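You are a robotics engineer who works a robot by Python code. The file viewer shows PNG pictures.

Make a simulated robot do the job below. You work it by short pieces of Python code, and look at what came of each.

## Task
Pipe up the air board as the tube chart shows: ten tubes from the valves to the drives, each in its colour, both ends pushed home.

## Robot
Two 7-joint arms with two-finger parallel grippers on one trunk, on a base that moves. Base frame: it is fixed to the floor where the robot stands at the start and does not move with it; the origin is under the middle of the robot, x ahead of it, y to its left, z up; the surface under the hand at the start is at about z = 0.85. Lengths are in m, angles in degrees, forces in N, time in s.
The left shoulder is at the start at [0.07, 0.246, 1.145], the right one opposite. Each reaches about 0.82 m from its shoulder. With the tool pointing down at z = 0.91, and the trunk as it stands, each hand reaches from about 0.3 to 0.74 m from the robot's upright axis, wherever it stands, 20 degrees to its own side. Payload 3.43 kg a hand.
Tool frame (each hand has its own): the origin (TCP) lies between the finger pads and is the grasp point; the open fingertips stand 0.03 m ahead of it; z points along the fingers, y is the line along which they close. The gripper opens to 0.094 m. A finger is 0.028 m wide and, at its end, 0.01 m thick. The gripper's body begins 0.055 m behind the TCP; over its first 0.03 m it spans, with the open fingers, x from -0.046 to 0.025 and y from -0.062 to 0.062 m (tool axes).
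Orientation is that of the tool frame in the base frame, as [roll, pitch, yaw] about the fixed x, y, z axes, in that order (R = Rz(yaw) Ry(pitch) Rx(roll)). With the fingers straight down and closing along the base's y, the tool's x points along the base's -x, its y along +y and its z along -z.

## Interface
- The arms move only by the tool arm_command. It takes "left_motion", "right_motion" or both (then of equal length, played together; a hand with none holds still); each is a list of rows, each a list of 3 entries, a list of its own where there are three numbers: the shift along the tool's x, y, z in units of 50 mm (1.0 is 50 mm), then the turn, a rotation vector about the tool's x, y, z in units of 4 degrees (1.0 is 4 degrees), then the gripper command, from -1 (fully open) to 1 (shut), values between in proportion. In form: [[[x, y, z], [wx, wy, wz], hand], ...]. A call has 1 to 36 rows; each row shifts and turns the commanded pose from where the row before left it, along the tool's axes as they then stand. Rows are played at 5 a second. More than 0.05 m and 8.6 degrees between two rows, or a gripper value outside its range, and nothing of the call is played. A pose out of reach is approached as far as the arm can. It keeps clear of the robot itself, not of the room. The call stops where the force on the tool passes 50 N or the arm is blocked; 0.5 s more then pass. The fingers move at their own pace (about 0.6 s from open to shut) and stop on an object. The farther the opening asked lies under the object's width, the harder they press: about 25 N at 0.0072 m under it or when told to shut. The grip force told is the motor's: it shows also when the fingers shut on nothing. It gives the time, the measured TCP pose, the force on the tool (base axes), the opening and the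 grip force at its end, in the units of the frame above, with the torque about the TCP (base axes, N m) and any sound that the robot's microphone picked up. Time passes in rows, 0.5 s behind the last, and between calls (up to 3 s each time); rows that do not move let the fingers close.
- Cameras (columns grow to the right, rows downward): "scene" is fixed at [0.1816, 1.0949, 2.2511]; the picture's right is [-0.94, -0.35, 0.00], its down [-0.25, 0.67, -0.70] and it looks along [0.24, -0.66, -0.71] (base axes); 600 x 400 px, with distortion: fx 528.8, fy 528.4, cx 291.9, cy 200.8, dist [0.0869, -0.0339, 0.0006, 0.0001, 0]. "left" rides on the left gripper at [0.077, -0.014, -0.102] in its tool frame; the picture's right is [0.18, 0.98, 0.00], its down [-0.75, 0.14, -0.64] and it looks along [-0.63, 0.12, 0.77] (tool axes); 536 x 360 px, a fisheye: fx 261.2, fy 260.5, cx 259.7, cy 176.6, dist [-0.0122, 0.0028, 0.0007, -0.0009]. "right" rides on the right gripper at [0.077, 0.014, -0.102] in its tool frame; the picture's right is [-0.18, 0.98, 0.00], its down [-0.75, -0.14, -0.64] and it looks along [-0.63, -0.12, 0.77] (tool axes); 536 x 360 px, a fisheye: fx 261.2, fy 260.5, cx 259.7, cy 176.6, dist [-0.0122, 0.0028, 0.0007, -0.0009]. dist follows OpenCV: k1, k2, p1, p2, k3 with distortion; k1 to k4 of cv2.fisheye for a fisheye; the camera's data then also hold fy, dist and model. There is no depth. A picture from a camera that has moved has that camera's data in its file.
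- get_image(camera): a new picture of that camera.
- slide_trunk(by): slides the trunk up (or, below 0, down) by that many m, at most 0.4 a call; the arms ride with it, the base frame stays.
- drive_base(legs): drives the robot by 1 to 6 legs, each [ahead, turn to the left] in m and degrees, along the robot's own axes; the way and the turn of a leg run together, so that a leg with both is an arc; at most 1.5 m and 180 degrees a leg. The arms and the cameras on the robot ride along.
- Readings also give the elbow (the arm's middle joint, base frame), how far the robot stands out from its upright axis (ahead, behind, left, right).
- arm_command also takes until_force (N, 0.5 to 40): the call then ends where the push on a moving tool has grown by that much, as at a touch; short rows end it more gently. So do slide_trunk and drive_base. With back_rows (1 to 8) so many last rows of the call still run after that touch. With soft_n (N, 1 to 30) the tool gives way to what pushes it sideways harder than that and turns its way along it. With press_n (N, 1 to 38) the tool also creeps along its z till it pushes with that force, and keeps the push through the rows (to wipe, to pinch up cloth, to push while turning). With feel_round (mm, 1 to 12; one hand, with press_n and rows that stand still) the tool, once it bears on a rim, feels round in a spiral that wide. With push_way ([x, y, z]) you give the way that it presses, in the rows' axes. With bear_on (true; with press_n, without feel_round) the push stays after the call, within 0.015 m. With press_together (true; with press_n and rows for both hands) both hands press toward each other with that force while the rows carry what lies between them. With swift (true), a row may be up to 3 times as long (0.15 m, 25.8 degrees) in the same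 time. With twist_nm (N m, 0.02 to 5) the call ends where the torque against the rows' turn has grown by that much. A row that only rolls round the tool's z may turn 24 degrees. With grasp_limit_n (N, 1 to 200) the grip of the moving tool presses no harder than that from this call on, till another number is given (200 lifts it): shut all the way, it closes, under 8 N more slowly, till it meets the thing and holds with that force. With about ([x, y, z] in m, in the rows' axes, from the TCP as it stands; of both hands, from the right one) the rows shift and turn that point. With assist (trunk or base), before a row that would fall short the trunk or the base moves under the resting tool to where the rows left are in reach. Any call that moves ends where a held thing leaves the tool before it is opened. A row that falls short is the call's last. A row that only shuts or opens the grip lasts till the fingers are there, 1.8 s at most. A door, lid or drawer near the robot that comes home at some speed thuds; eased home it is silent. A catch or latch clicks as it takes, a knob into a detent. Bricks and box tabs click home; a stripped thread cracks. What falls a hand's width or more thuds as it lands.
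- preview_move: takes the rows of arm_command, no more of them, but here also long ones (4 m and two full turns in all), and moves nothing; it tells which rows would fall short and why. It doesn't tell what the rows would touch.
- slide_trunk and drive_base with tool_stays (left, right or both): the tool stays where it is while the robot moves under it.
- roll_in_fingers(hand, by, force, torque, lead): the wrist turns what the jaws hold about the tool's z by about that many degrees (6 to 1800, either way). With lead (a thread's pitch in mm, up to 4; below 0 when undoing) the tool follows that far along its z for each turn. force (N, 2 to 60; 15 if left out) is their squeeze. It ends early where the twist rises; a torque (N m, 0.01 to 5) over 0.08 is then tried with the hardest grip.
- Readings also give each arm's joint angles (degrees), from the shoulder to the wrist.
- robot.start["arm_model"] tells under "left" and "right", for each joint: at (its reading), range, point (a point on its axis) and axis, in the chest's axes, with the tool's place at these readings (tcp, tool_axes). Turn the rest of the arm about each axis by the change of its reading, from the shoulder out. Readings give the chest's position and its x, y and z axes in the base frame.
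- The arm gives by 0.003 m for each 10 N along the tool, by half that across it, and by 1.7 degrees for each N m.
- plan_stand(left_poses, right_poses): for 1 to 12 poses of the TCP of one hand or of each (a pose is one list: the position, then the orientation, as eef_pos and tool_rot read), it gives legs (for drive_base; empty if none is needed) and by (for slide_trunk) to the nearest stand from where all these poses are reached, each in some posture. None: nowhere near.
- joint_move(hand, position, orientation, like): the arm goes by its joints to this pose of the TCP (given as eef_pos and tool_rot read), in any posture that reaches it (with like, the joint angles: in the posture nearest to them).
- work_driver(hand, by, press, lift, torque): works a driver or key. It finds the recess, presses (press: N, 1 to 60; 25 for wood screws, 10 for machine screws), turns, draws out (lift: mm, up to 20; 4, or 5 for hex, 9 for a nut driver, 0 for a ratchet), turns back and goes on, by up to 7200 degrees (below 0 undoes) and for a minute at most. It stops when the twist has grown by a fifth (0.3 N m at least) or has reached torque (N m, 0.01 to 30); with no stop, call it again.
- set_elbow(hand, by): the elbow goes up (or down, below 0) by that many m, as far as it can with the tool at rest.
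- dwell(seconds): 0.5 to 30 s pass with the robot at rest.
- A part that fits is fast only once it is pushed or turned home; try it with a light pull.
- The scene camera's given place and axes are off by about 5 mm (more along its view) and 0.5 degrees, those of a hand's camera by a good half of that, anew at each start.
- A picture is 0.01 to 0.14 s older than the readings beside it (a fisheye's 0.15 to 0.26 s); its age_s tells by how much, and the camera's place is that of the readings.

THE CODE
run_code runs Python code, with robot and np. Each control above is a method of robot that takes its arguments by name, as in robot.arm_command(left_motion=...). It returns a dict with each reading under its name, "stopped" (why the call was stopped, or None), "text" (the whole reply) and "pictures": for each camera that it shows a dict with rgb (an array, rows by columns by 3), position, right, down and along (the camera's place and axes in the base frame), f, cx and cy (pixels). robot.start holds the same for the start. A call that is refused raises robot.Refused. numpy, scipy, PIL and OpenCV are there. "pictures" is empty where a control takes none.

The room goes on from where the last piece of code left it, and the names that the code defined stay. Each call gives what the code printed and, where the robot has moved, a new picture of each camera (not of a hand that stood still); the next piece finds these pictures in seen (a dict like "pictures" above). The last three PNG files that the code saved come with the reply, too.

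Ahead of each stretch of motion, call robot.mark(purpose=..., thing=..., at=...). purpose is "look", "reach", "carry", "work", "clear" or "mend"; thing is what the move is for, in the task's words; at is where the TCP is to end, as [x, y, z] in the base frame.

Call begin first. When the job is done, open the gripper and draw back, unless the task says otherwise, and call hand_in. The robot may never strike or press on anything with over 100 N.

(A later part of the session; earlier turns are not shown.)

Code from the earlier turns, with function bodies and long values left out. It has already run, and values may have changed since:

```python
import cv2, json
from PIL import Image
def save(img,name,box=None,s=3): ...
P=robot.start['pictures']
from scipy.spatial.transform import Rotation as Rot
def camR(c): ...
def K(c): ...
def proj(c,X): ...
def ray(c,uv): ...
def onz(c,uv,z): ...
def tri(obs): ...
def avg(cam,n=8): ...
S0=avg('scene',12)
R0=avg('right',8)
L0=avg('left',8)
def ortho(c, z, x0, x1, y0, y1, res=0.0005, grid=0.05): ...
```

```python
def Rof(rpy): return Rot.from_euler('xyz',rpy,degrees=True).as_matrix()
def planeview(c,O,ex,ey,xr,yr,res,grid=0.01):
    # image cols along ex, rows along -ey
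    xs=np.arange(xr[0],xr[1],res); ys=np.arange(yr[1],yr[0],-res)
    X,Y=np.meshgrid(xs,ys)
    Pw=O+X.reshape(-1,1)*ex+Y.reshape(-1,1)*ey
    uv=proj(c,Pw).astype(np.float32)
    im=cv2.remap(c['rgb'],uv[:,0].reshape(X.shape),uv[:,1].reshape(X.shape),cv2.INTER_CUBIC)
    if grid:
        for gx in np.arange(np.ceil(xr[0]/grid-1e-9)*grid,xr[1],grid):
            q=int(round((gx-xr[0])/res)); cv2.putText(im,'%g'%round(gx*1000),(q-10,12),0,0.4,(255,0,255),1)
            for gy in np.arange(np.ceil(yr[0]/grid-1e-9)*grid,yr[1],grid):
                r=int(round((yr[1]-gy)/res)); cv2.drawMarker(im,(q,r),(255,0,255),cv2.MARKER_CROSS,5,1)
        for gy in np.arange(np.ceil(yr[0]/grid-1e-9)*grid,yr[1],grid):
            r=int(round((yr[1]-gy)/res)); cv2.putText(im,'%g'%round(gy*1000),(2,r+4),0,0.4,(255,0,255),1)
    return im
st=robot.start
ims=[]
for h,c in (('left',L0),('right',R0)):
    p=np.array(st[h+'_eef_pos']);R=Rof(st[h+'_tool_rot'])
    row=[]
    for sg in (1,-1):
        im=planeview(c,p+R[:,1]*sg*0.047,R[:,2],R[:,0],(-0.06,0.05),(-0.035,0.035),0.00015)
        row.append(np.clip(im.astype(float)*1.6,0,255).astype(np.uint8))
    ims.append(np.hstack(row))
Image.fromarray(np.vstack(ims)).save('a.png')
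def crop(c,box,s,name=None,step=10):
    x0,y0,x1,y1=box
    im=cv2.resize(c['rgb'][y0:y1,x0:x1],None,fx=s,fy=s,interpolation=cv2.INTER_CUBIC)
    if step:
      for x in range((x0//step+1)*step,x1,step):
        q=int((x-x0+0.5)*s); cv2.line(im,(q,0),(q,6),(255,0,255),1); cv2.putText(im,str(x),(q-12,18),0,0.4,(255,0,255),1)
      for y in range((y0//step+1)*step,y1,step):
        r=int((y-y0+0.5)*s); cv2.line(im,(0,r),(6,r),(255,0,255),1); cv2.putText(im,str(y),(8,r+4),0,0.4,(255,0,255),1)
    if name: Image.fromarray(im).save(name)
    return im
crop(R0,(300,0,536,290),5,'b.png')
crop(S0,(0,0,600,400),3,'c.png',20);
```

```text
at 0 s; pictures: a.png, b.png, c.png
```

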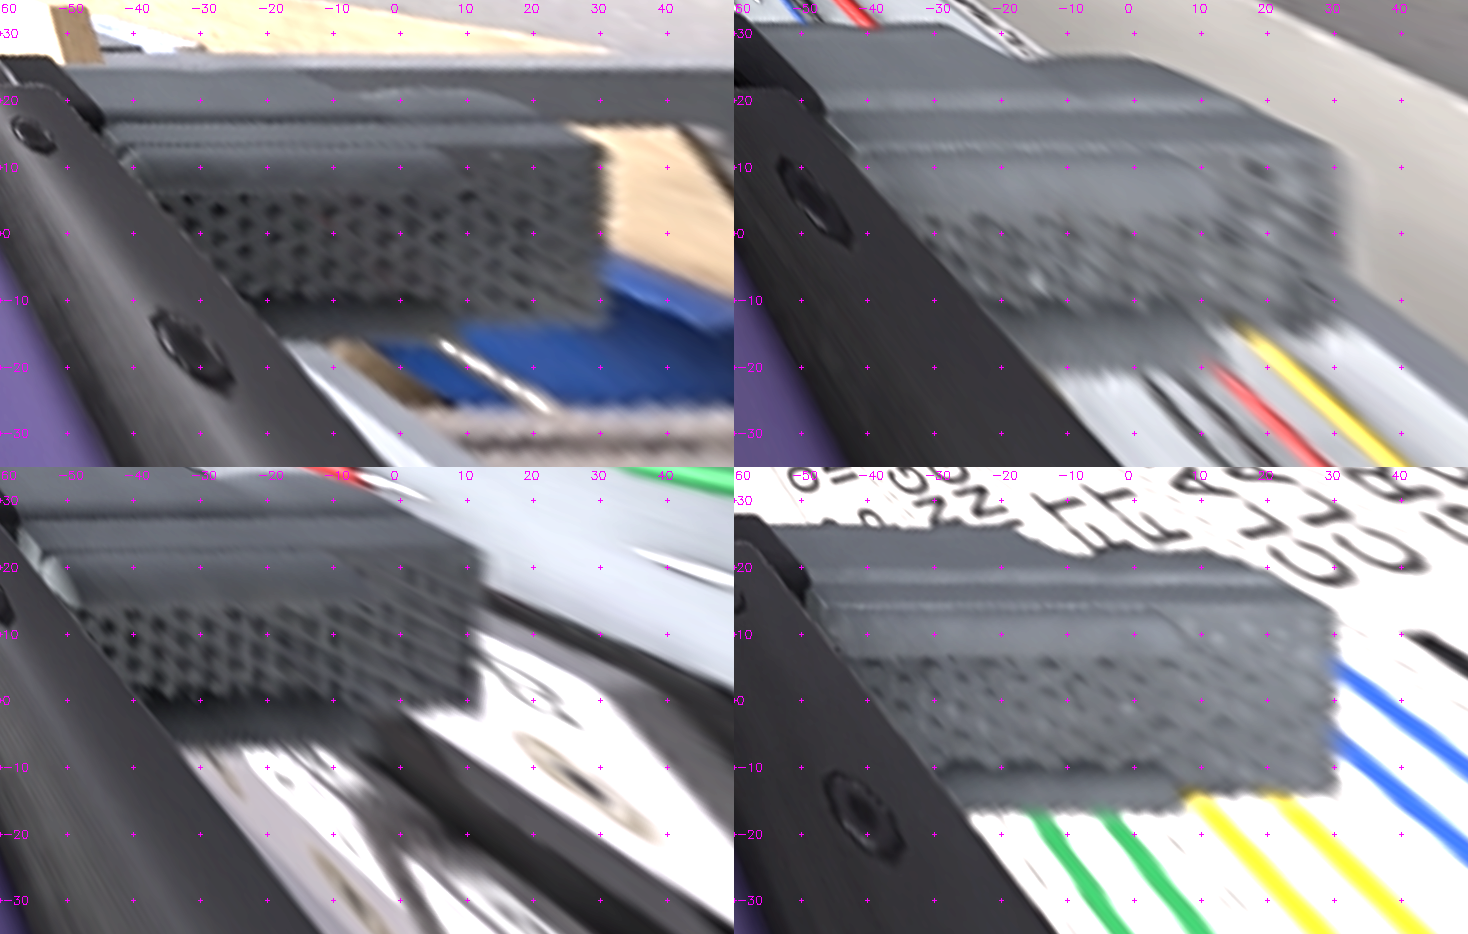

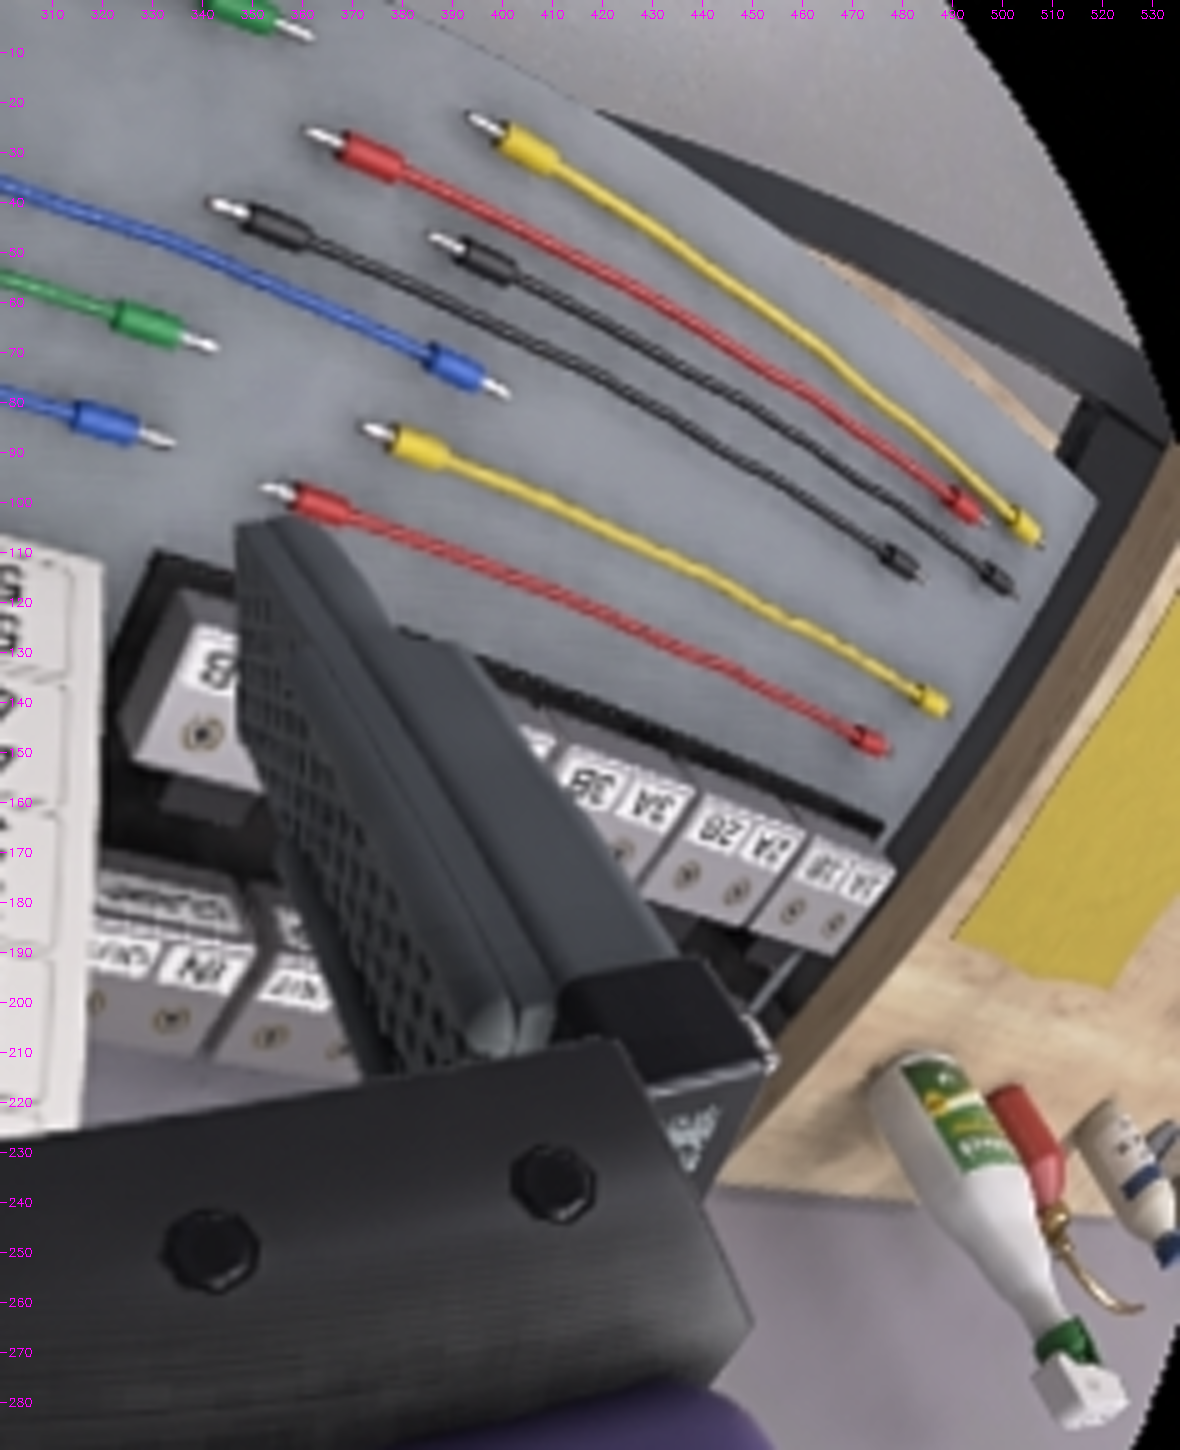

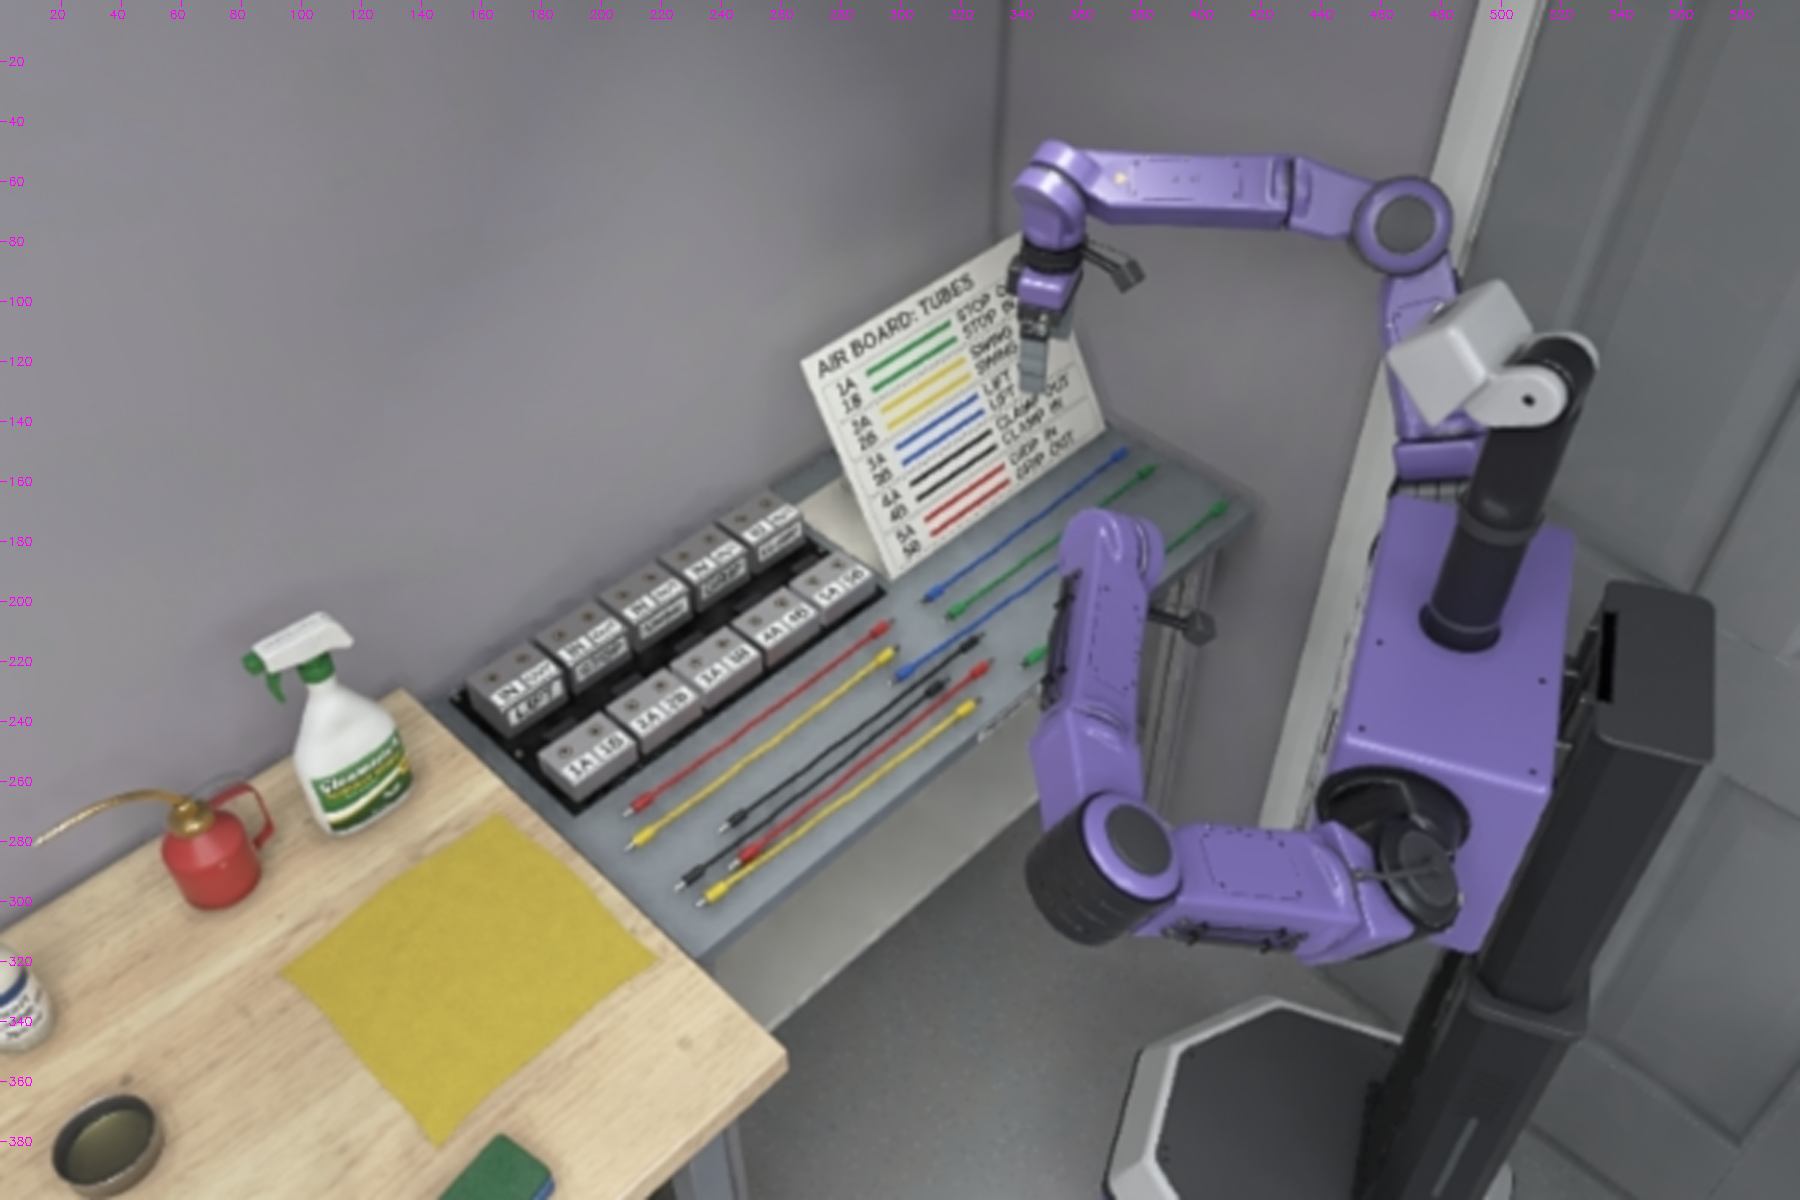

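```python
s10=lambda q:(145+q[0]/10-0.45,155+q[1]/10-0.45)
s3=lambda q:(q[0]/3-0.33,q[1]/3-0.33)
r5=lambda q:(300+q[0]/5-0.4,q[1]/5-0.4)
rr3=lambda q:(535-(q[0]/3-0.33),359-(q[1]/3-0.33))
Vs=[(432,955),(535,885),(655,802),(752,735),(868,658),(960,596),(1066,520),(1155,460),(1258,386),(1342,330)]
Ds=[(190,711),(292,645),(415,567),(511,505),(627,433),(718,375),(829,301),(915,246),(1020,180),(1102,128)]
th=np.radians(-24.3); 
def uvz(X): X=np.array(X); return np.round([X[0]*np.cos(th)+X[1]*np.sin(th),-X[0]*np.sin(th)+X[1]*np.cos(th),X[2]],4)
items={'1A':[(S0,s10(Vs[0])),(R0,r5((836,922)))],'1B':[(S0,s10(Vs[1])),(R0,r5((793,910)))],'2A':[(S0,s10(Vs[2])),(R0,r5((736,891)))],'2B':[(S0,s10(Vs[3])),(R0,r5((686,875)))],
'5B':[(S0,s10(Vs[9])),(R0,r5((201,734)))],'CI':[(S0,s10(Ds[8])),(R0,r5((171,1019)))],'GO':[(S0,s10(Ds[7])),(R0,r5((269,1036)))],
'redR':[(S0,s10((1484,548))),(R0,r5((323,505)))],'yelR':[(S0,s10((1500,636))),(R0,r5((420,445)))],
'redL':[(S0,s10((690,1127))),(R0,r5((868,740)))],
'blueL':[(S0,s3((931,595))),(R0,r5((105,422))),(L0,rr3((1350,549)))],
'greenL':[(S0,s3((956,611))),(R0,r5((145,325))),(L0,rr3((1340,587)))],
'green2L':[(S0,s3((1036,657))),(L0,rr3((1315,737)))],
'benchcorner':[(S0,s3((787,1052))),(L0,rr3((345,462)))],
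'benchcorner2':[(S0,s3((787,1052))),(R0,r5((1172,440)))],
'cloth':[(S0,s3((499,812))),(R0,r5((953,938)))],
'chartTL':[(S0,s3((800,361))),(L0,rr3((1465,125)))],
'chartBL':[(S0,s3((891,577))),(R0,r5((105,562)))],
'chartBR':[(S0,s3((1105,428))),(R0,rr3((1287,863)))],
'spraytop':[(S0,s3((305,635))),(R0,r5((1080,1405)))],
'spraybot':[(S0,s3((370,800))),(R0,r5((915,1065)))],
}
for k,o in items.items():
    X,e=tri(o); print(k,np.round(X,4),uvz(X),e)
print('chart TR',uvz(onz(R0,rr3((1462,402)),1.09)[0]))
for n,q in {'tabFR':(1252,510),'tabFL':(706,952),'tabFmid':(980,737),'wall1':(780,482),'wall2':(425,700)}.items(): print(n,uvz(onz(S0,s3(q),0.85)[0]))
for z in (0.2,0.25,0.3):
  print(z,[np.round(onz(S0,s3(q),z)[0],3) for q in [(1277,998),(1143,1048),(1103,1190)]])
for q in [(738,803),(630,830),(1215,1068),(1335,985),(770,672)]: print(q,uvz(onz(L0,rr3(q),0)[0]))
```

```text
1A [0.8942 0.1768 0.8942] [0.7422 0.5291 0.8942] [array([-1.26, -1.48]), array([ 0.3 , -2.34])]
1B [0.8774 0.1377 0.8937] [0.743  0.4866 0.8937] [array([-1.35, -1.58]), array([ 0.34, -2.63])]
2A [0.8566 0.0907 0.8927] [0.7434 0.4352 0.8927] [array([-1.27, -1.47]), array([ 0.32, -2.6 ])]
2B [0.839  0.0524 0.893 ] [0.7431 0.393  0.893 ] [array([-1.23, -1.42]), array([ 0.31, -2.65])]
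5B [ 0.7219 -0.2025  0.8933] [0.7413 0.1125 0.8933] [array([-1.06, -1.09]), array([ 0.21, -2.92])]
CI [ 0.8563 -0.2183  0.9129] [0.8702 0.1534 0.9129] [array([-0.8 , -1.32]), array([ 0.53, -2.59])]
GO [ 0.878  -0.1719  0.9126] [0.871  0.2047 0.9126] [array([-0.82, -1.33]), array([ 0.5 , -2.49])]
redR [ 0.6454 -0.144   0.8616] [0.6475 0.1343 0.8616] [array([-1.4, -1. ]), array([-0.08, -3.25])]
yelR [ 0.6241 -0.1041  0.8624] [0.6116 0.1619 0.8624] [array([-1.32, -0.85]), array([-0.12, -2.92])]
redL [0.7992 0.189  0.8596] [0.6506 0.5011 0.8596] [array([-1.53, -1.42]), array([ 0.2 , -2.62])]
blueL [ 0.6074 -0.2247  0.8575] [0.6461 0.0451 0.8575] [array([-1.28, -1.04]), array([ 0.73, -1.83]), array([-0.18, -1.53])]
greenL [ 0.5709 -0.2071  0.8588] [0.6055 0.0462 0.8588] [array([-1.79, -0.96]), array([ 0.86, -2.3 ]), array([-0.75, -1.95])]
green2L [ 0.4451 -0.1392  0.8919] [0.4629 0.0563 0.8919] [array([-0.11, -0.81]), array([ 1.55, -1.17])]
benchcorner [0.5252 0.4253 0.8953] [0.3036 0.6037 0.8953] [array([-1.41, -1.5 ]), array([ 1.53, -2.5 ])]
benchcorner2 [0.5807 0.3968 0.854 ] [0.366  0.6006 0.854 ] [array([-14.59,  -8.81]), array([  0.64, -18.06])]
cloth [0.9152 0.2791 0.9053] [0.7192 0.631  0.9053] [array([-1.75, -2.05]), array([ 0.39, -2.92])]
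chartTL [ 0.7961 -0.2898  1.1131] [0.8448 0.0635 1.1131] [array([-0.35,  0.5 ]), array([-0.85,  0.2 ])]
chartBL [ 0.6609 -0.2313  0.8624] [0.6975 0.0612 0.8624] [array([-0.85, -0.67]), array([-0.03, -2.14])]
chartBR [ 0.4891 -0.622   0.8476] [ 0.7017 -0.3656  0.8476] [array([-0.95, -0.09]), array([-0.96, -1.58])]
spraytop [1.053  0.3097 1.1577] [0.8322 0.7155 1.1577] [array([-1.28, -2.7 ]), array([ 0.7 , -2.88])]
spraybot [1.0442 0.3137 0.9038] [0.8226 0.7156 0.9038] [array([-0.55, -0.75]), array([ 0.15, -0.9 ])]
chart TR [ 0.897  -0.3946  1.09  ]
tabFR [ 0.4542 -0.3682  0.85  ]
tabFL [0.456 0.571 0.85 ]
tabFmid [0.4475 0.1667 0.85  ]
wall1 [0.9333 0.0278 0.85  ]
wall2 [0.9429 0.5781 0.85  ]
0.2 [array([ 0.064, -0.242,  0.2  ]), array([ 0.226, -0.096,  0.2  ]), array([0.227, 0.121, 0.2  ])]
0.25 [array([ 0.067, -0.21 ,  0.25 ]), array([ 0.224, -0.067,  0.25 ]), array([0.226, 0.145, 0.25 ])]
0.3 [array([ 0.07 , -0.177,  0.3  ]), array([ 0.223, -0.038,  0.3  ]), array([0.225, 0.169, 0.3  ])]
(738, 803) [0.5195 0.5515 0.    ]
(630, 830) [0.3748 0.6619 0.    ]
(1215, 1068) [ 0.5328 -0.3319  0.    ]
(1335, 985) [ 0.7481 -0.4866  0.    ]
(770, 672) [0.7493 0.66   0.    ]
at 0 s; pictures: none, as the robot has not moved
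```

```python
from scipy.optimize import least_squares
import time
AM=robot.start['arm_model']
def rodr(ax,a):
    Kx=np.array([[0,-ax[2],ax[1]],[ax[2],0,-ax[0]],[-ax[1],ax[0],0]])
    return np.eye(3)+np.sin(a)*Kx+(1-np.cos(a))*Kx@Kx
ARM={}
for h in ('left','right'):
    m=AM[h]; ax=np.array(m['axis'],float); ax/=np.linalg.norm(ax,axis=1)[:,None]
    ARM[h]=dict(ax=ax,pt=np.array(m['point']),at=np.array(m['at']),rng=np.array(m['range']),tcp=np.array(m['tcp']),R=np.array(m['tool_axes']).T)
def fk(h,q,full=False):
    A=ARM[h]; R=np.eye(3); t=np.zeros(3); pts=[];axs=[]
    for i in range(7):
        p=R@A['pt'][i]+t; a=R@A['ax'][i]; pts.append(p); axs.append(a)
        Ri=rodr(a,np.radians(q[i]-A['at'][i])); R=Ri@R; t=Ri@(t-p)+p
    P=R@A['tcp']+t; RR=R@A['R']
    return (P,RR,np.array(pts),np.array(axs)) if full else (P,RR)
def ik(h,p,R,q0,iters=60,null=0.0):
    A=ARM[h]; q=np.array(q0,float); lo,hi=A['rng'].T
    for it in range(iters):
        P,RR,pts,axs=fk(h,q,True)
        e=np.r_[p-P,0.25*Rot.from_matrix(R@RR.T).as_rotvec()]
        J=np.vstack([np.cross(axs,P-pts).T,0.25*axs.T])
        Ji=J.T@np.linalg.inv(J@J.T+1e-4*np.eye(6))
        dq=Ji@e
        if null and it<iters-8:
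            s=(q-(lo+hi)/2)/((hi-lo)/2); g=-s**5
            dq+=null*(np.eye(7)-Ji@J)@g
        n=np.abs(dq).max()
        if n>0.3: dq*=0.3/n
        q=np.clip(q+np.degrees(dq),lo,hi)
        if not null and np.linalg.norm(e)<2e-5: break
    P,RR=fk(h,q)
    return q,np.linalg.norm(np.r_[p-P,0.25*Rot.from_matrix(R@RR.T).as_rotvec()])
def Rz(d): return Rot.from_euler('z',d,degrees=True).as_matrix()
def toolR(head,elev):
    # tool z has heading `head`, `elev` deg below level (elev>90: past vertical); camera (x) on the upper side for elev<90
    hd=np.array([np.cos(np.radians(head)),np.sin(np.radians(head)),0]); up=np.array([0,0,1.]); e=np.radians(elev)
    z=np.cos(e)*hd-np.sin(e)*up; x=np.sin(e)*hd+np.cos(e)*up
    return np.c_[x,np.cross(z,x),z]
# sleeve centres from the right camera / scene (table frame)
def show(name,c,uv,z=0.856): X=uvz(onz(c,uv,z)[0]); return X
ends={'red1':((690,1127),(1484,548))}
sc={'red1':((642,803),(880,629)),'yel1':((644,835),(885,656)),'blk1':((736,818),(973,642)),'blk2':((692,877),(937,687)),'red2':((748,852),(980,668)),'yel2':((716,894),(966,707)),
'blu1':((931,595),(1119,454)),'grn1':((956,611),(1146,470)),'grn2':((1036,657),(1218,508))}
for k,(a,b) in sc.items():
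    A_,B_=show(k,S0,s3(a)),show(k,S0,s3(b)); print(k,A_,B_,np.linalg.norm(A_-B_).round(3))
print('blu2',show('',R0,r5((453,367))),show('',R0,rr3((1037,1050))))
for h in ARM:
    P,RR,pts,axs=fk(h,ARM[h]['at'],True); print(np.linalg.norm(pts[3]-pts[1]),np.linalg.norm(pts[5]-pts[3]))
```

```text
red1 [0.6444 0.4998 0.856 ] [0.644  0.1303 0.856 ] 0.37
yel1 [0.6095 0.5254 0.856 ] [0.6086 0.1577 0.856 ] 0.368
blk1 [0.5562 0.4413 0.856 ] [0.5495 0.0669 0.856 ] 0.374
blk2 [0.5318 0.5244 0.856 ] [0.5308 0.1499 0.856 ] 0.375
red2 [0.5136 0.462  0.856 ] [0.5153 0.0922 0.856 ] 0.37
yel2 [0.4979 0.5206 0.856 ] [0.486  0.1487 0.856 ] 0.372
blu1 [0.64   0.0446 0.856 ] [ 0.6442 -0.3295  0.856 ] 0.374
grn1 [0.5993 0.0431 0.856 ] [ 0.5978 -0.3288  0.856 ] 0.372
grn2 [0.4799 0.0322 0.856 ] [ 0.4845 -0.3344  0.856 ] 0.367
blu2 [0.584  0.1679 0.856 ] [ 0.569  -0.2047  0.856 ]
0.29115337882291525 0.3358504131306079
0.2910450995979833 0.335840884944046
at 0 s; pictures: none, as the robot has not moved
```

```python
def pk1(a,p,q):
    p=p-a*(a@p); q=q-a*(a@q); return np.arctan2(a@np.cross(p,q),p@q)
def three(a1,a2,a3,R):
    # R = R1 R2 R3
    p=a3; q=R@a3; c=a1@a2
    al=(c*(a2@p)-a1@q)/(c*c-1); be=(c*(a1@q)-a2@p)/(c*c-1); cr=np.cross(a1,a2)
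    g2=(1-al*al-be*be-2*al*be*c)/(cr@cr)
    if g2<0: return []
    out=[]
    for s in (1,-1):
        z=al*a1+be*a2+s*np.sqrt(g2)*cr
        t2=pk1(a2,p,z); t1=pk1(a1,z,q)
        R3=(rodr(a1,t1)@rodr(a2,t2)).T@R
        v=np.cross(a3,a2); t3=pk1(a3,v,R3@v)
        out.append(np.degrees([t1,t2,t3]))
    return out
wrap=lambda a:(a+180)%360-180
for h in ARM:
    A=ARM[h]; q4=np.linspace(2,144,143); S=A['pt'][1]; W=A['pt'][5]
    A['q4']=q4; A['W4']=np.array([rodr(A['ax'][3],np.radians(x-A['at'][3]))@(W-A['pt'][3])+A['pt'][3]-S for x in q4]); A['d4']=np.linalg.norm(A['W4'],axis=1)
    A['wt']=A['R'].T@(W-A['tcp'])
def iks(h,p,R,sw=np.arange(-180,180,10)):
    A=ARM[h]; S=A['pt'][1]; W=p+R@A['wt']; d=np.linalg.norm(W-S)
    k=np.argmax(A['d4'])
    if d>A['d4'][k] or d<A['d4'][-1]: return []
    q4=np.interp(-d,-A['d4'][k:],A['q4'][k:]); R4=rodr(A['ax'][3],np.radians(q4-A['at'][3]))
    w0=R4@(A['pt'][5]-A['pt'][3])+A['pt'][3]-S; e0=A['pt'][3]-S
    n0=w0/np.linalg.norm(w0); b0=e0-n0*(n0@e0); b0/=np.linalg.norm(b0); F0=np.c_[n0,b0,np.cross(n0,b0)]
    n=(W-S)/d; up=np.array([0,0,1.])-n*n[2]; up/=np.linalg.norm(up); out_=np.cross(up,n)*(1 if h=='left' else -1)
    res=[]
    for s in sw:  # 0: elbow out, 90: up
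        b=np.cos(np.radians(s))*out_+np.sin(np.radians(s))*up
        Rs=np.c_[n,b,np.cross(n,b)]@F0.T
        for a in three(*A['ax'][:3],Rs):
            qa=wrap(a+A['at'][:3])
            if (qa<A['rng'][:3,0]).any() or (qa>A['rng'][:3,1]).any(): continue
            for w in three(*A['ax'][4:],(Rs@R4).T@R@A['R'].T):
                q=np.r_[qa,q4,wrap(w+A['at'][4:])]
                mg=min((q-A['rng'][:,0]).min(),(A['rng'][:,1]-q).min())
                if mg>0: res.append((s,q,mg,S+Rs@e0,W))
    return res
AL,AR=55,75
def grasp_off(a):
    r=np.radians(a); p1=0.0115-0.028*np.sin(r)
    return p1-(0.03*np.cos(r)-0.014*np.sin(r)), -0.005+0.03*np.sin(r)+0.014*np.cos(r)
def pickpose(c,pd,a):
    # c sleeve centre, pd heading of the tip
    pt,nt=grasp_off(a); d=np.array([np.cos(np.radians(pd)),np.sin(np.radians(pd)),0])
    return np.array(c)+d*pt+np.array([0,0,nt]), toolR(pd+180,180-a)
def inspose(c,head,a):
    pt,nt=grasp_off(a); d=np.array([np.cos(np.radians(head)),np.sin(np.radians(head)),0])
    return np.array(c)-d*nt-np.array([0,0,pt]), toolR(head,90-a)
colv=lambda k:0.529-(k//2)*0.0937-(k%2)*0.042
TUB={'red1':(0.648,0.50,0.132),'yel1':(0.612,0.526,0.159),'blk1':(0.557,0.442,0.068),'blk2':(0.535,0.525,0.151),'red2':(0.518,0.463,0.093),'yel2':(0.495,0.522,0.15),'blu1':(0.645,0.045,-0.33),'grn1':(0.603,0.044,-0.329),'grn2':(0.486,0.033,-0.334),'blu2':(0.58,0.168,-0.205)}
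def keyposes(AL,AR):
    Kp={}
    for k,(u,vl,vr) in TUB.items():
        Kp['L'+k]=('left',)+pickpose((u,vl,0.856),90,AL); Kp['R'+k]=('right',)+pickpose((u,vr,0.856),-90,AR)
    for k,hd in ((9,-40),(8,-58),(6,-45),(2,-58),(0,-35)): Kp['D%d'%k]=('left',)+inspose((0.87,colv(k),0.926),hd,AL)
    for k,hd in ((9,0),(6,10),(3,25),(0,35)): Kp['V%d'%k]=('right',)+inspose((0.742,colv(k),0.906),hd,AR)
    return Kp
def report(u0,v0,zc,hd=0,AL=55,AR=75):
    Rb=Rz(hd); c=np.array([u0,v0,zc])
    for k,(h,p,R) in keyposes(AL,AR).items():
        r=iks(h,Rb.T@(p-c),Rb.T@R)
        s=''
        for sg in (1,-1):
            rr=[x for x in r if x[1][5]*sg>0]
            if rr:
                b=max(rr,key=lambda x:x[2]); s+=' | sw %d..%d best %d mg %d q %s'%(min(x[0] for x in rr),max(x[0] for x in rr),b[0],b[2],np.round(b[1]).astype(int))
            else: s+=' | -'
        print(k,s)
report(0.2,0.16,1.144)
```

```text
Lred1  | sw -10..110 best 10 mg 30 q [ 92  56  70 113  19 129 -77] | sw -10..110 best 90 mg 14 q [137  -3   4 113 -44 -50 158]
Rred1  | sw -30..80 best 0 mg 37 q [ 84  14  84  93  39 121 -53] | sw -30..80 best -10 mg 27 q [  76   14   93   93  -59 -132 -144]
Lyel1  | sw -10..110 best 0 mg 22 q [ 74  66  89 122   2 141 -90] | sw -10..110 best 100 mg 13 q [140 -10  -3 122 -44 -37 153]
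Ryel1  | sw -30..80 best 0 mg 33 q [ 84  11  84  96  41 121 -46] | sw -30..80 best -10 mg 31 q [  76   11   91   96  -57 -132 -137]
Lblk1  | sw 0..100 best 10 mg 13 q [ 95  53  64 130  22 135 -61] | sw 0..100 best 10 mg 13 q [  95   53   64  130  -58 -135 -141]
Rblk1  | sw -20..90 best -10 mg 24 q [ 74  30  91 120  24 134 -50] | sw -20..90 best -10 mg 24 q [  74   30   91  120  -56 -134 -131]
Lblk2  | sw -10..110 best 0 mg 6 q [ 71  76  88 137  -2 144 -85] | sw -10..110 best 0 mg 6 q [  71   76   88  137  -68 -144 -151]
Rblk2  | sw -20..80 best 0 mg 33 q [ 85  13  82 111  42 121 -33] | sw -20..60 best 0 mg 33 q [  85   13   82  111  -55 -121 -130]
Lred2  | sw 0..100 best 0 mg 5 q [ 80  63  77 139   1 150 -75] | sw 0..100 best 0 mg 5 q [  80   63   77  139  -55 -150 -131]
Rred2  | sw -20..80 best -10 mg 21 q [ 75  25  89 123  26 134 -42] | sw -20..60 best -10 mg 21 q [  75   25   89  123  -54 -134 -123]
Lyel2  | - | -
Ryel2  | sw -20..80 best -10 mg 27 q [ 76  13  87 117  29 133 -34] | sw -20..70 best -10 mg 27 q [  76   13   87  117  -53 -133 -116]
Lblu1  | - | -
Rblu1  | sw -130..140 best 10 mg 38 q [111  82  55 106  45  98 -94] | sw -110..140 best 100 mg 32 q [137  10 -24 106  -1 -30  82]
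Lgrn1  | - | -
Rgrn1  | sw -130..130 best 90 mg 24 q [145  17 -23 115 138  27 -94] | sw -110..140 best 100 mg 28 q [141   9 -27 115  -5 -23  79]
Lgrn2  | - | -
Rgrn2  | sw -120..150 best -30 mg 9 q [ 139  135   42  135   -8  139 -138] | sw -120..150 best -30 mg 9 q [ 139  135   42  135  -82 -139  148]
Lblu2  | sw 0..60 best 10 mg 20 q [ 89  -3  74  88  36 140 -53] | sw 0..60 best 10 mg 20 q [  89   -3   74   88  -36 -140 -124]
Rblu2  | sw 0..120 best 0 mg 15 q [ 58  82 108 129  30 115 -81] | sw 20..120 best 60 mg 15 q [151  34  -1 129 -65 -51 156]
D9  | sw -60..90 best 0 mg 48 q [82 25 86 85 41 38 30] | sw -60..90 best 10 mg 44 q [  90   24   76   85 -119  -32 -124]
D8  | sw -50..110 best 0 mg 54 q [ 81  32  88  79  94  33 -30] | sw -50..110 best 40 mg 43 q [109  21  45  79  11 -15 107]
D6  | sw -40..110 best 0 mg 52 q [80 46 89 91 73 31 -6] | sw -10..110 best 40 mg 52 q [115  32  40  91   9  -3 105]
D2  | sw -180..170 best 0 mg 44 q [ 76  58  96  71 119  57 -83] | sw -170..150 best 30 mg 63 q [106  52  47  71   7 -49 105]
D0  | sw -180..170 best 0 mg 43 q [ 68  70 104  81 109  40 -55] | sw -170..150 best 30 mg 52 q [117  62  36  81  -3 -28 112]
V9  | sw -100..80 best -50 mg 25 q [ 25  26 118 118 -60  89  44] | sw -100..80 best 30 mg 25 q [ 102   16   48  118 -136 -108  -14]
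V6  | sw -110..60 best -20 mg 36 q [ 60  13  86 103 -46  98  61] | sw -110..60 best 20 mg 22 q [  92    3   59  103 -141 -100  -29]
V3  | sw -90..40 best -30 mg 17 q [ 55  -6  93  81 -39  73  61] | sw -90..40 best 20 mg 9 q [  88  -14   61   81 -151  -77  -44]
V0  | - | -
at 0 s; pictures: none, as the robot has not moved
```

```python
def boxd(p):  # distance to the chest box (chest axes)
    lo=np.array([-0.06,-0.17,-0.12]);hi=np.array([0.15,0.17,0.11])
    return np.linalg.norm(np.maximum(0,np.maximum(lo-p,p-hi)),axis=-1)
def score(h,p,R,u0,v0,zc,hd):
    Rb=Rz(hd); c=np.array([u0,v0,zc])
    r=[x for x in iks(h,Rb.T@(p-c),Rb.T@R,np.arange(-20,70,15)) if x[1][5]>0]
    best=-1
    for s,q,mg,E,W in r:
        cl=boxd(E+(W-E)*np.linspace(0,1,6)[:,None]).min()-0.05
        best=max(best,min(mg,cl*400))
    return best
KP=keyposes(55,75)
G={'place':[k for k in KP if k[0] in 'DV'],'pickA':[s+t for s in 'LR' for t in ('red1','yel1','blk1','blk2','red2','yel2')],'pickB':[s+t for s in 'LR' for t in ('blu1','grn1','grn2','blu2')]}
t0=time.time()
for zc in (1.144,1.24):
  for u0 in (0.12,0.16,0.2):
    for v0 in (0.16,0.22,0.28):
        s='%.2f u%.2f v%.2f '%(zc,u0,v0)
        for g,hds in (('place',(-10,0,10,20)),('pickA',(-10,0,10,20)),('pickB',(-50,-40,-30,-20))):
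            s+=g+str([int(min(score(*KP[k],u0,v0,zc,hd) for k in G[g])) for hd in hds])+' '
        print(s)
print(time.time()-t0)
```

```text
1.14 u0.12 v0.16 place[-1, -1, -1, -1] pickA[6, 14, 23, 15] pickB[-1, -1, 25, 18] 
1.14 u0.12 v0.22 place[-1, -1, -1, -1] pickA[7, 16, 17, 8] pickB[-1, -1, -1, -1] 
1.14 u0.12 v0.28 place[-1, -1, -1, -1] pickA[10, 20, 12, 3] pickB[-1, -1, -1, -1] 
1.14 u0.16 v0.16 place[-1, -1, 4, -1] pickA[-1, 6, 15, 9] pickB[-1, 8, 30, 18] 
1.14 u0.16 v0.22 place[-1, 4, 12, -1] pickA[-1, 8, 10, 1] pickB[-1, -1, 20, 3] 
1.14 u0.16 v0.28 place[4, 18, -1, -1] pickA[3, 12, 5, -1] pickB[-1, -1, -1, -1] 
1.14 u0.20 v0.16 place[-1, -1, 6, 9] pickA[-1, -1, 7, 3] pickB[-1, 15, 25, 16] 
1.14 u0.20 v0.22 place[-1, 7, 11, 0] pickA[-1, 1, 4, -1] pickB[-1, 26, 17, 5] 
1.14 u0.20 v0.28 place[7, 15, 7, -1] pickA[-1, 5, -1, -1] pickB[-1, -1, 6, -1] 
1.24 u0.12 v0.16 place[-1, -1, -1, -1] pickA[8, 24, 32, 23] pickB[-1, -1, -1, 10] 
1.24 u0.12 v0.22 place[-1, -1, -1, -1] pickA[17, 25, 25, 16] pickB[-1, -1, -1, -1] 
1.24 u0.12 v0.28 place[-1, -1, -1, -1] pickA[20, 29, 20, 11] pickB[-1, -1, -1, -1] 
1.24 u0.16 v0.16 place[-1, -1, -1, -1] pickA[9, 16, 24, 17] pickB[-1, -1, 27, 17] 
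1.24 u0.16 v0.22 place[-1, -1, -1, -1] pickA[10, 18, 18, 10] pickB[-1, -1, 18, -1] 
1.24 u0.16 v0.28 place[-1, 13, -1, -1] pickA[14, 21, 13, 5] pickB[-1, -1, -1, -1] 
1.24 u0.20 v0.16 place[-1, -1, -1, -1] pickA[3, 10, 17, 12] pickB[-1, 24, 28, 15] 
1.24 u0.20 v0.22 place[-1, 1, 16, -1] pickA[5, 11, 12, 5] pickB[-1, -1, 16, -1] 
1.24 u0.20 v0.28 place[2, 16, 0, -1] pickA[8, 15, 7, 0] pickB[-1, -1, -1, -1] 
20.363381385803223
at 0 s; pictures: none, as the robot has not moved
```

```python
AL,AR=60,65
KP={}
for k,(u,vl,vr) in TUB.items():
    KP['L'+k]=('left',)+pickpose((u,vl,0.856),90,AL); KP['R'+k]=('right',)+pickpose((u,vr,0.856),-90,AR)
HD={9:-35,8:-58,7:-45,6:-42,5:-40,4:-53,3:-50,2:-58,1:-48,0:-35}
HV={9:0,8:5,7:10,6:10,5:20,4:20,3:25,2:25,1:35,0:35}
for k in range(10):
    KP['D%d'%k]=('left',)+inspose((0.87,colv(k),0.926),HD[k],AL); KP['V%d'%k]=('right',)+inspose((0.742,colv(k),0.906),HV[k],AR)
G={'g1':[s+t for s in 'LR' for t in ('red1','blk1','blk2','red2')]+[s+t for s in 'DV' for t in '6789'],
'g2':['Lyel1','Lyel2','Ryel1','Ryel2','D4','D5','V2','V3'],
'pl3':['D0','D1','D2','D3','V0','V1','V4','V5'],'pickB':G['pickB']}
for zc in (1.19,1.25):
  for u0 in (0.17,0.20):
    for v0 in (0.16,0.20,0.24):
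        s='%.2f u%.2f v%.2f '%(zc,u0,v0)
        for g,hds in (('g1',(-10,0,5,10)),('g2',(0,5,10,20)),('pl3',(5,10,15,25)),('pickB',(-40,-35,-30,-20))):
            o=[]
            for hd in hds:
                m=min((score(*KP[k],u0,v0,zc,hd),k) for k in G[g]); o.append('%d%s'%m)
            s+=g+'['+' '.join(o)+'] '
        print(s)
```

```text
1.19 u0.17 v0.16 g1[5Lred2 13Lred2 17Lred2 22Lred2] g2[4V2 12Lyel2 16Lyel2 -1D4] pl3[-1V0 2V0 -1D2 -1D0] pickB[16Rblu1 24Lblu2 29Lblu2 22Lgrn2] 
1.19 u0.17 v0.20 g1[6Lred2 15Lred2 19Lred2 18D9] g2[8Lyel2 12Lyel2 16Lyel2 17Ryel2] pl3[5V0 13V0 -1D2 -1D0] pickB[-1Rblu1 29Rblu1 26Lgrn2 14Lgrn2] 
1.19 u0.17 v0.24 g1[8Lblk2 17Lblk2 19Rred2 9D9] g2[10Lyel2 14Lyel2 18Lyel2 10Ryel2] pl3[15V0 22V0 22D2 -1D1] pickB[-1Rblu1 24Rblu1 19Lgrn2 -1Lblu1] 
1.19 u0.20 v0.16 g1[0Lred2 7Lred2 11Lred2 16Lred2] g2[2Lyel2 6Lyel2 10Lyel2 19Lyel2] pl3[-1V0 4V0 12V0 -1D1] pickB[16Lblu2 20Lblu2 25Lblu2 20Lgrn2] 
1.19 u0.20 v0.20 g1[1Lred2 9Lred2 14Lred2 15Rred2] g2[3Lyel2 7Lyel2 11Lyel2 13Ryel2] pl3[7V0 14V0 21V0 -1D1] pickB[22Lblu2 27Lblu2 25Lgrn2 12Lgrn2] 
1.19 u0.20 v0.24 g1[3Lblk2 11Lblk2 14Rred2 10Rred2] g2[4Lyel2 8Lyel2 12Lyel2 7Ryel2] pl3[16V0 23V0 22V5 -1D2] pickB[24Rblu1 24Lgrn2 18Lgrn2 4Lgrn2] 
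1.25 u0.17 v0.16 g1[8Rred1 20Lred2 24Lred2 20D8] g2[0V2 8V2 16V2 -1D4] pl3[-1V0 -1D2 -1D1 -1D0] pickB[-1Rblu1 23Rblu1 33Lgrn2 20Lgrn2] 
1.25 u0.17 v0.20 g1[14Lred2 21Lred2 23D9 10D8] g2[11V2 18V2 23Lyel2 -1D4] pl3[0V0 -1D2 -1D1 -1D0] pickB[-1Rblu1 20Rblu1 25Lgrn2 10Lblu1] 
1.25 u0.17 v0.24 g1[15Lblk2 23Lblk2 15D9 -1D8] g2[16Lyel2 20Lyel2 25Lyel2 -1D4] pl3[11V0 19V0 -1D2 -1D0] pickB[-1Rblu1 -1Rblu1 18Lgrn2 -1Lblu1] 
1.25 u0.20 v0.16 g1[7Lred2 14Lred2 18Lred2 22Lred2] g2[3V2 10V2 17V2 25Lyel2] pl3[-1V0 -1V0 -1D2 -1D0] pickB[22Lblu2 27Lblu2 30Lgrn2 18Lgrn2] 
1.25 u0.20 v0.20 g1[9Lred2 16Lred2 20Lred2 20D9] g2[10Lyel2 14Lyel2 18Lyel2 20Ryel2] pl3[3V0 11V0 18V0 -1D1] pickB[20Rblu1 30Lgrn2 23Lgrn2 12Lgrn2] 
1.25 u0.20 v0.24 g1[11Lblk2 18Lblk2 20Rred2 11D9] g2[12Lyel2 15Lyel2 19Lyel2 14Ryel2] pl3[13V0 20V0 27V0 -1D1] pickB[-1Rblu1 22Lgrn2 16Lgrn2 -1Lblu1]
at 0 s; pictures: none, as the robot has not moved
```

```python
TH=-24.3
RT=Rz(TH)
def B(p): return RT@np.array(p,float)     # table -> base
def T(p): return RT.T@np.array(p,float)
def legs_end(legs):
    x=np.zeros(2);a=0
    for s,d in legs:
        r=np.radians(d); ch=s*(np.sin(r/2)/(r/2) if abs(r)>1e-6 else 1)
        x+=ch*np.array([np.cos(a+r/2),np.sin(a+r/2)]); a+=r
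    return x,np.degrees(a)
tgt=B((0.18,0.22,0))[:2]; hd=TH+6
f=lambda z:[[0.02,z[0]],[z[1],0],[0.03,hd-z[0]]]
z=least_squares(lambda z:legs_end(f(z))[0]-tgt,[28,0.24]).x
legs=[[float(a),float(b)] for a,b in f(z)]; print(legs,tgt)
robot.mark(purpose='reach',thing='black tube',at=[float(x) for x in B((0.557,0.43,0.95))])
r=robot.slide_trunk(by=0.055)
r=robot.drive_base(legs=legs); print(r['text'])
last=r
```

```text
[[0.02, 29.83269441061668], [0.23804424061872811, 0.0], [0.03, -48.13269441061668]] [0.25458575 0.12643614]
clock: 7.3
left_eef_pos: [0.6093, 0.0799, 1.1453]
left_tool_rot: [-179.9, 0.1, 160.4]
left_force: [0.0, 0.3, -0.1]
left_wrist_torque: [0.01, -0.02, 0.04]
left_gripper_width: 0.0942
left_finger_force: 0.1
left_joint angles: [124.9, 38.4, 81.3, 122.4, 86.7, 105.6, -132.2]
left_elbow: [0.6499, 0.4128, 1.3356]
right_eef_pos: [0.6357, -0.3507, 1.2547]
right_tool_rot: [-180.0, -0.2, 160.3]
right_force: [0.6, 0.2, 0.0]
right_wrist_torque: [-0.02, 0.0, 0.0]
right_gripper_width: 0.094
right_finger_force: 0.1
right_joint angles: [159.6, 28.4, 19.5, 80.4, 113.8, 106.3, 158.4]
right_elbow: [0.3069, -0.2932, 1.4334]
trunk travel left (down, up): [-0.78, 0.06]
robot x, y, heading: [0.2551, 0.1283, -19.7]
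stands out: [0.572, 0.272, 0.468, 0.448]
chest position: [0.2554, 0.1263, 1.2001]
chest axes: [[0.9417, -0.3365, -0.0002], [0.3365, 0.9417, 0.0004], [0.0, -0.0005, 1.0]]
at 7 s; pictures: scene, right, left
```

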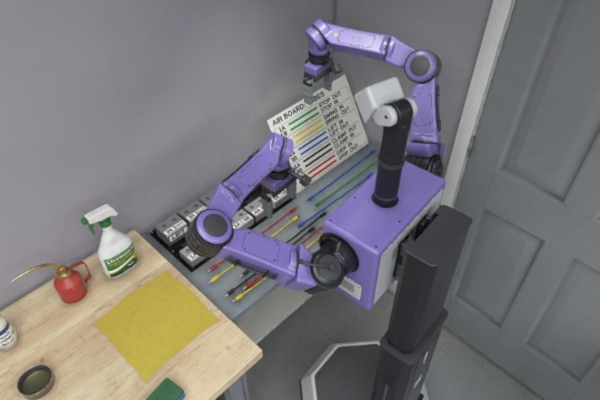

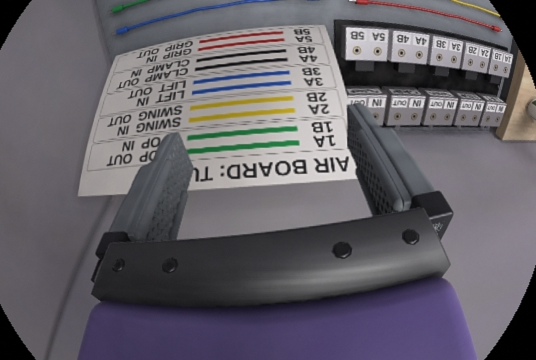

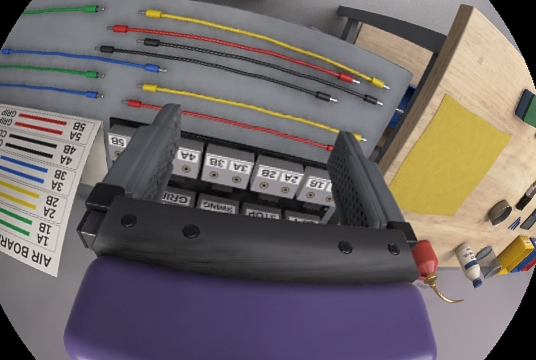

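```python
def snap(h,n=6,r=None):
    c=avg(h,n); r=r or last
    if h!='scene': c['tp']=np.array(r[h+'_eef_pos']); c['tR']=Rof(r[h+'_tool_rot']); c['hand']=h; c['w']=r[h+'_gripper_width']
    return c
for h,c in (('left',L0),('right',R0)):
    c['tp']=np.array(st[h+'_eef_pos']); c['tR']=Rof(st[h+'_tool_rot']); c['hand']=h; c['w']=st[h+'_gripper_width']
L1=snap('left'); R1=snap('right'); S1=snap('scene')
print(robot.get_image(camera='left').keys())
for c in (L0,L1,R0,R1):
    print(c['hand'],np.round(c['tR'].T@(c['position']-c['tp']),4),np.round(camR(c)@c['tR'],4).tolist())
crop(L1,(80,0,400,230),5,'a.png')
crop(R1,(300,0,536,150),7,'b.png')
crop(R1,(80,0,340,210),6,'c.png');
```

```text
dict_keys(['stopped', 'text', 'taken', 'pictures'])
left [ 0.0777 -0.0135 -0.1018] [[0.1842, 0.9829, 0.0015], [-0.7525, 0.142, -0.643], [-0.6323, 0.1173, 0.7658]]
left [ 0.076  -0.0145 -0.1005] [[0.1817, 0.9834, -0.003], [-0.7548, 0.1375, -0.6414], [-0.6303, 0.1188, 0.7672]]
right [ 0.0787  0.0145 -0.1013] [[-0.1838, 0.983, -0.0005], [-0.7542, -0.1413, -0.6412], [-0.6304, -0.1174, 0.7674]]
right [ 0.0785  0.0149 -0.1004] [[-0.1825, 0.9832, -0.0008], [-0.7517, -0.1401, -0.6444], [-0.6337, -0.1171, 0.7647]]
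at 7 s; pictures: a.png, b.png, c.png
```

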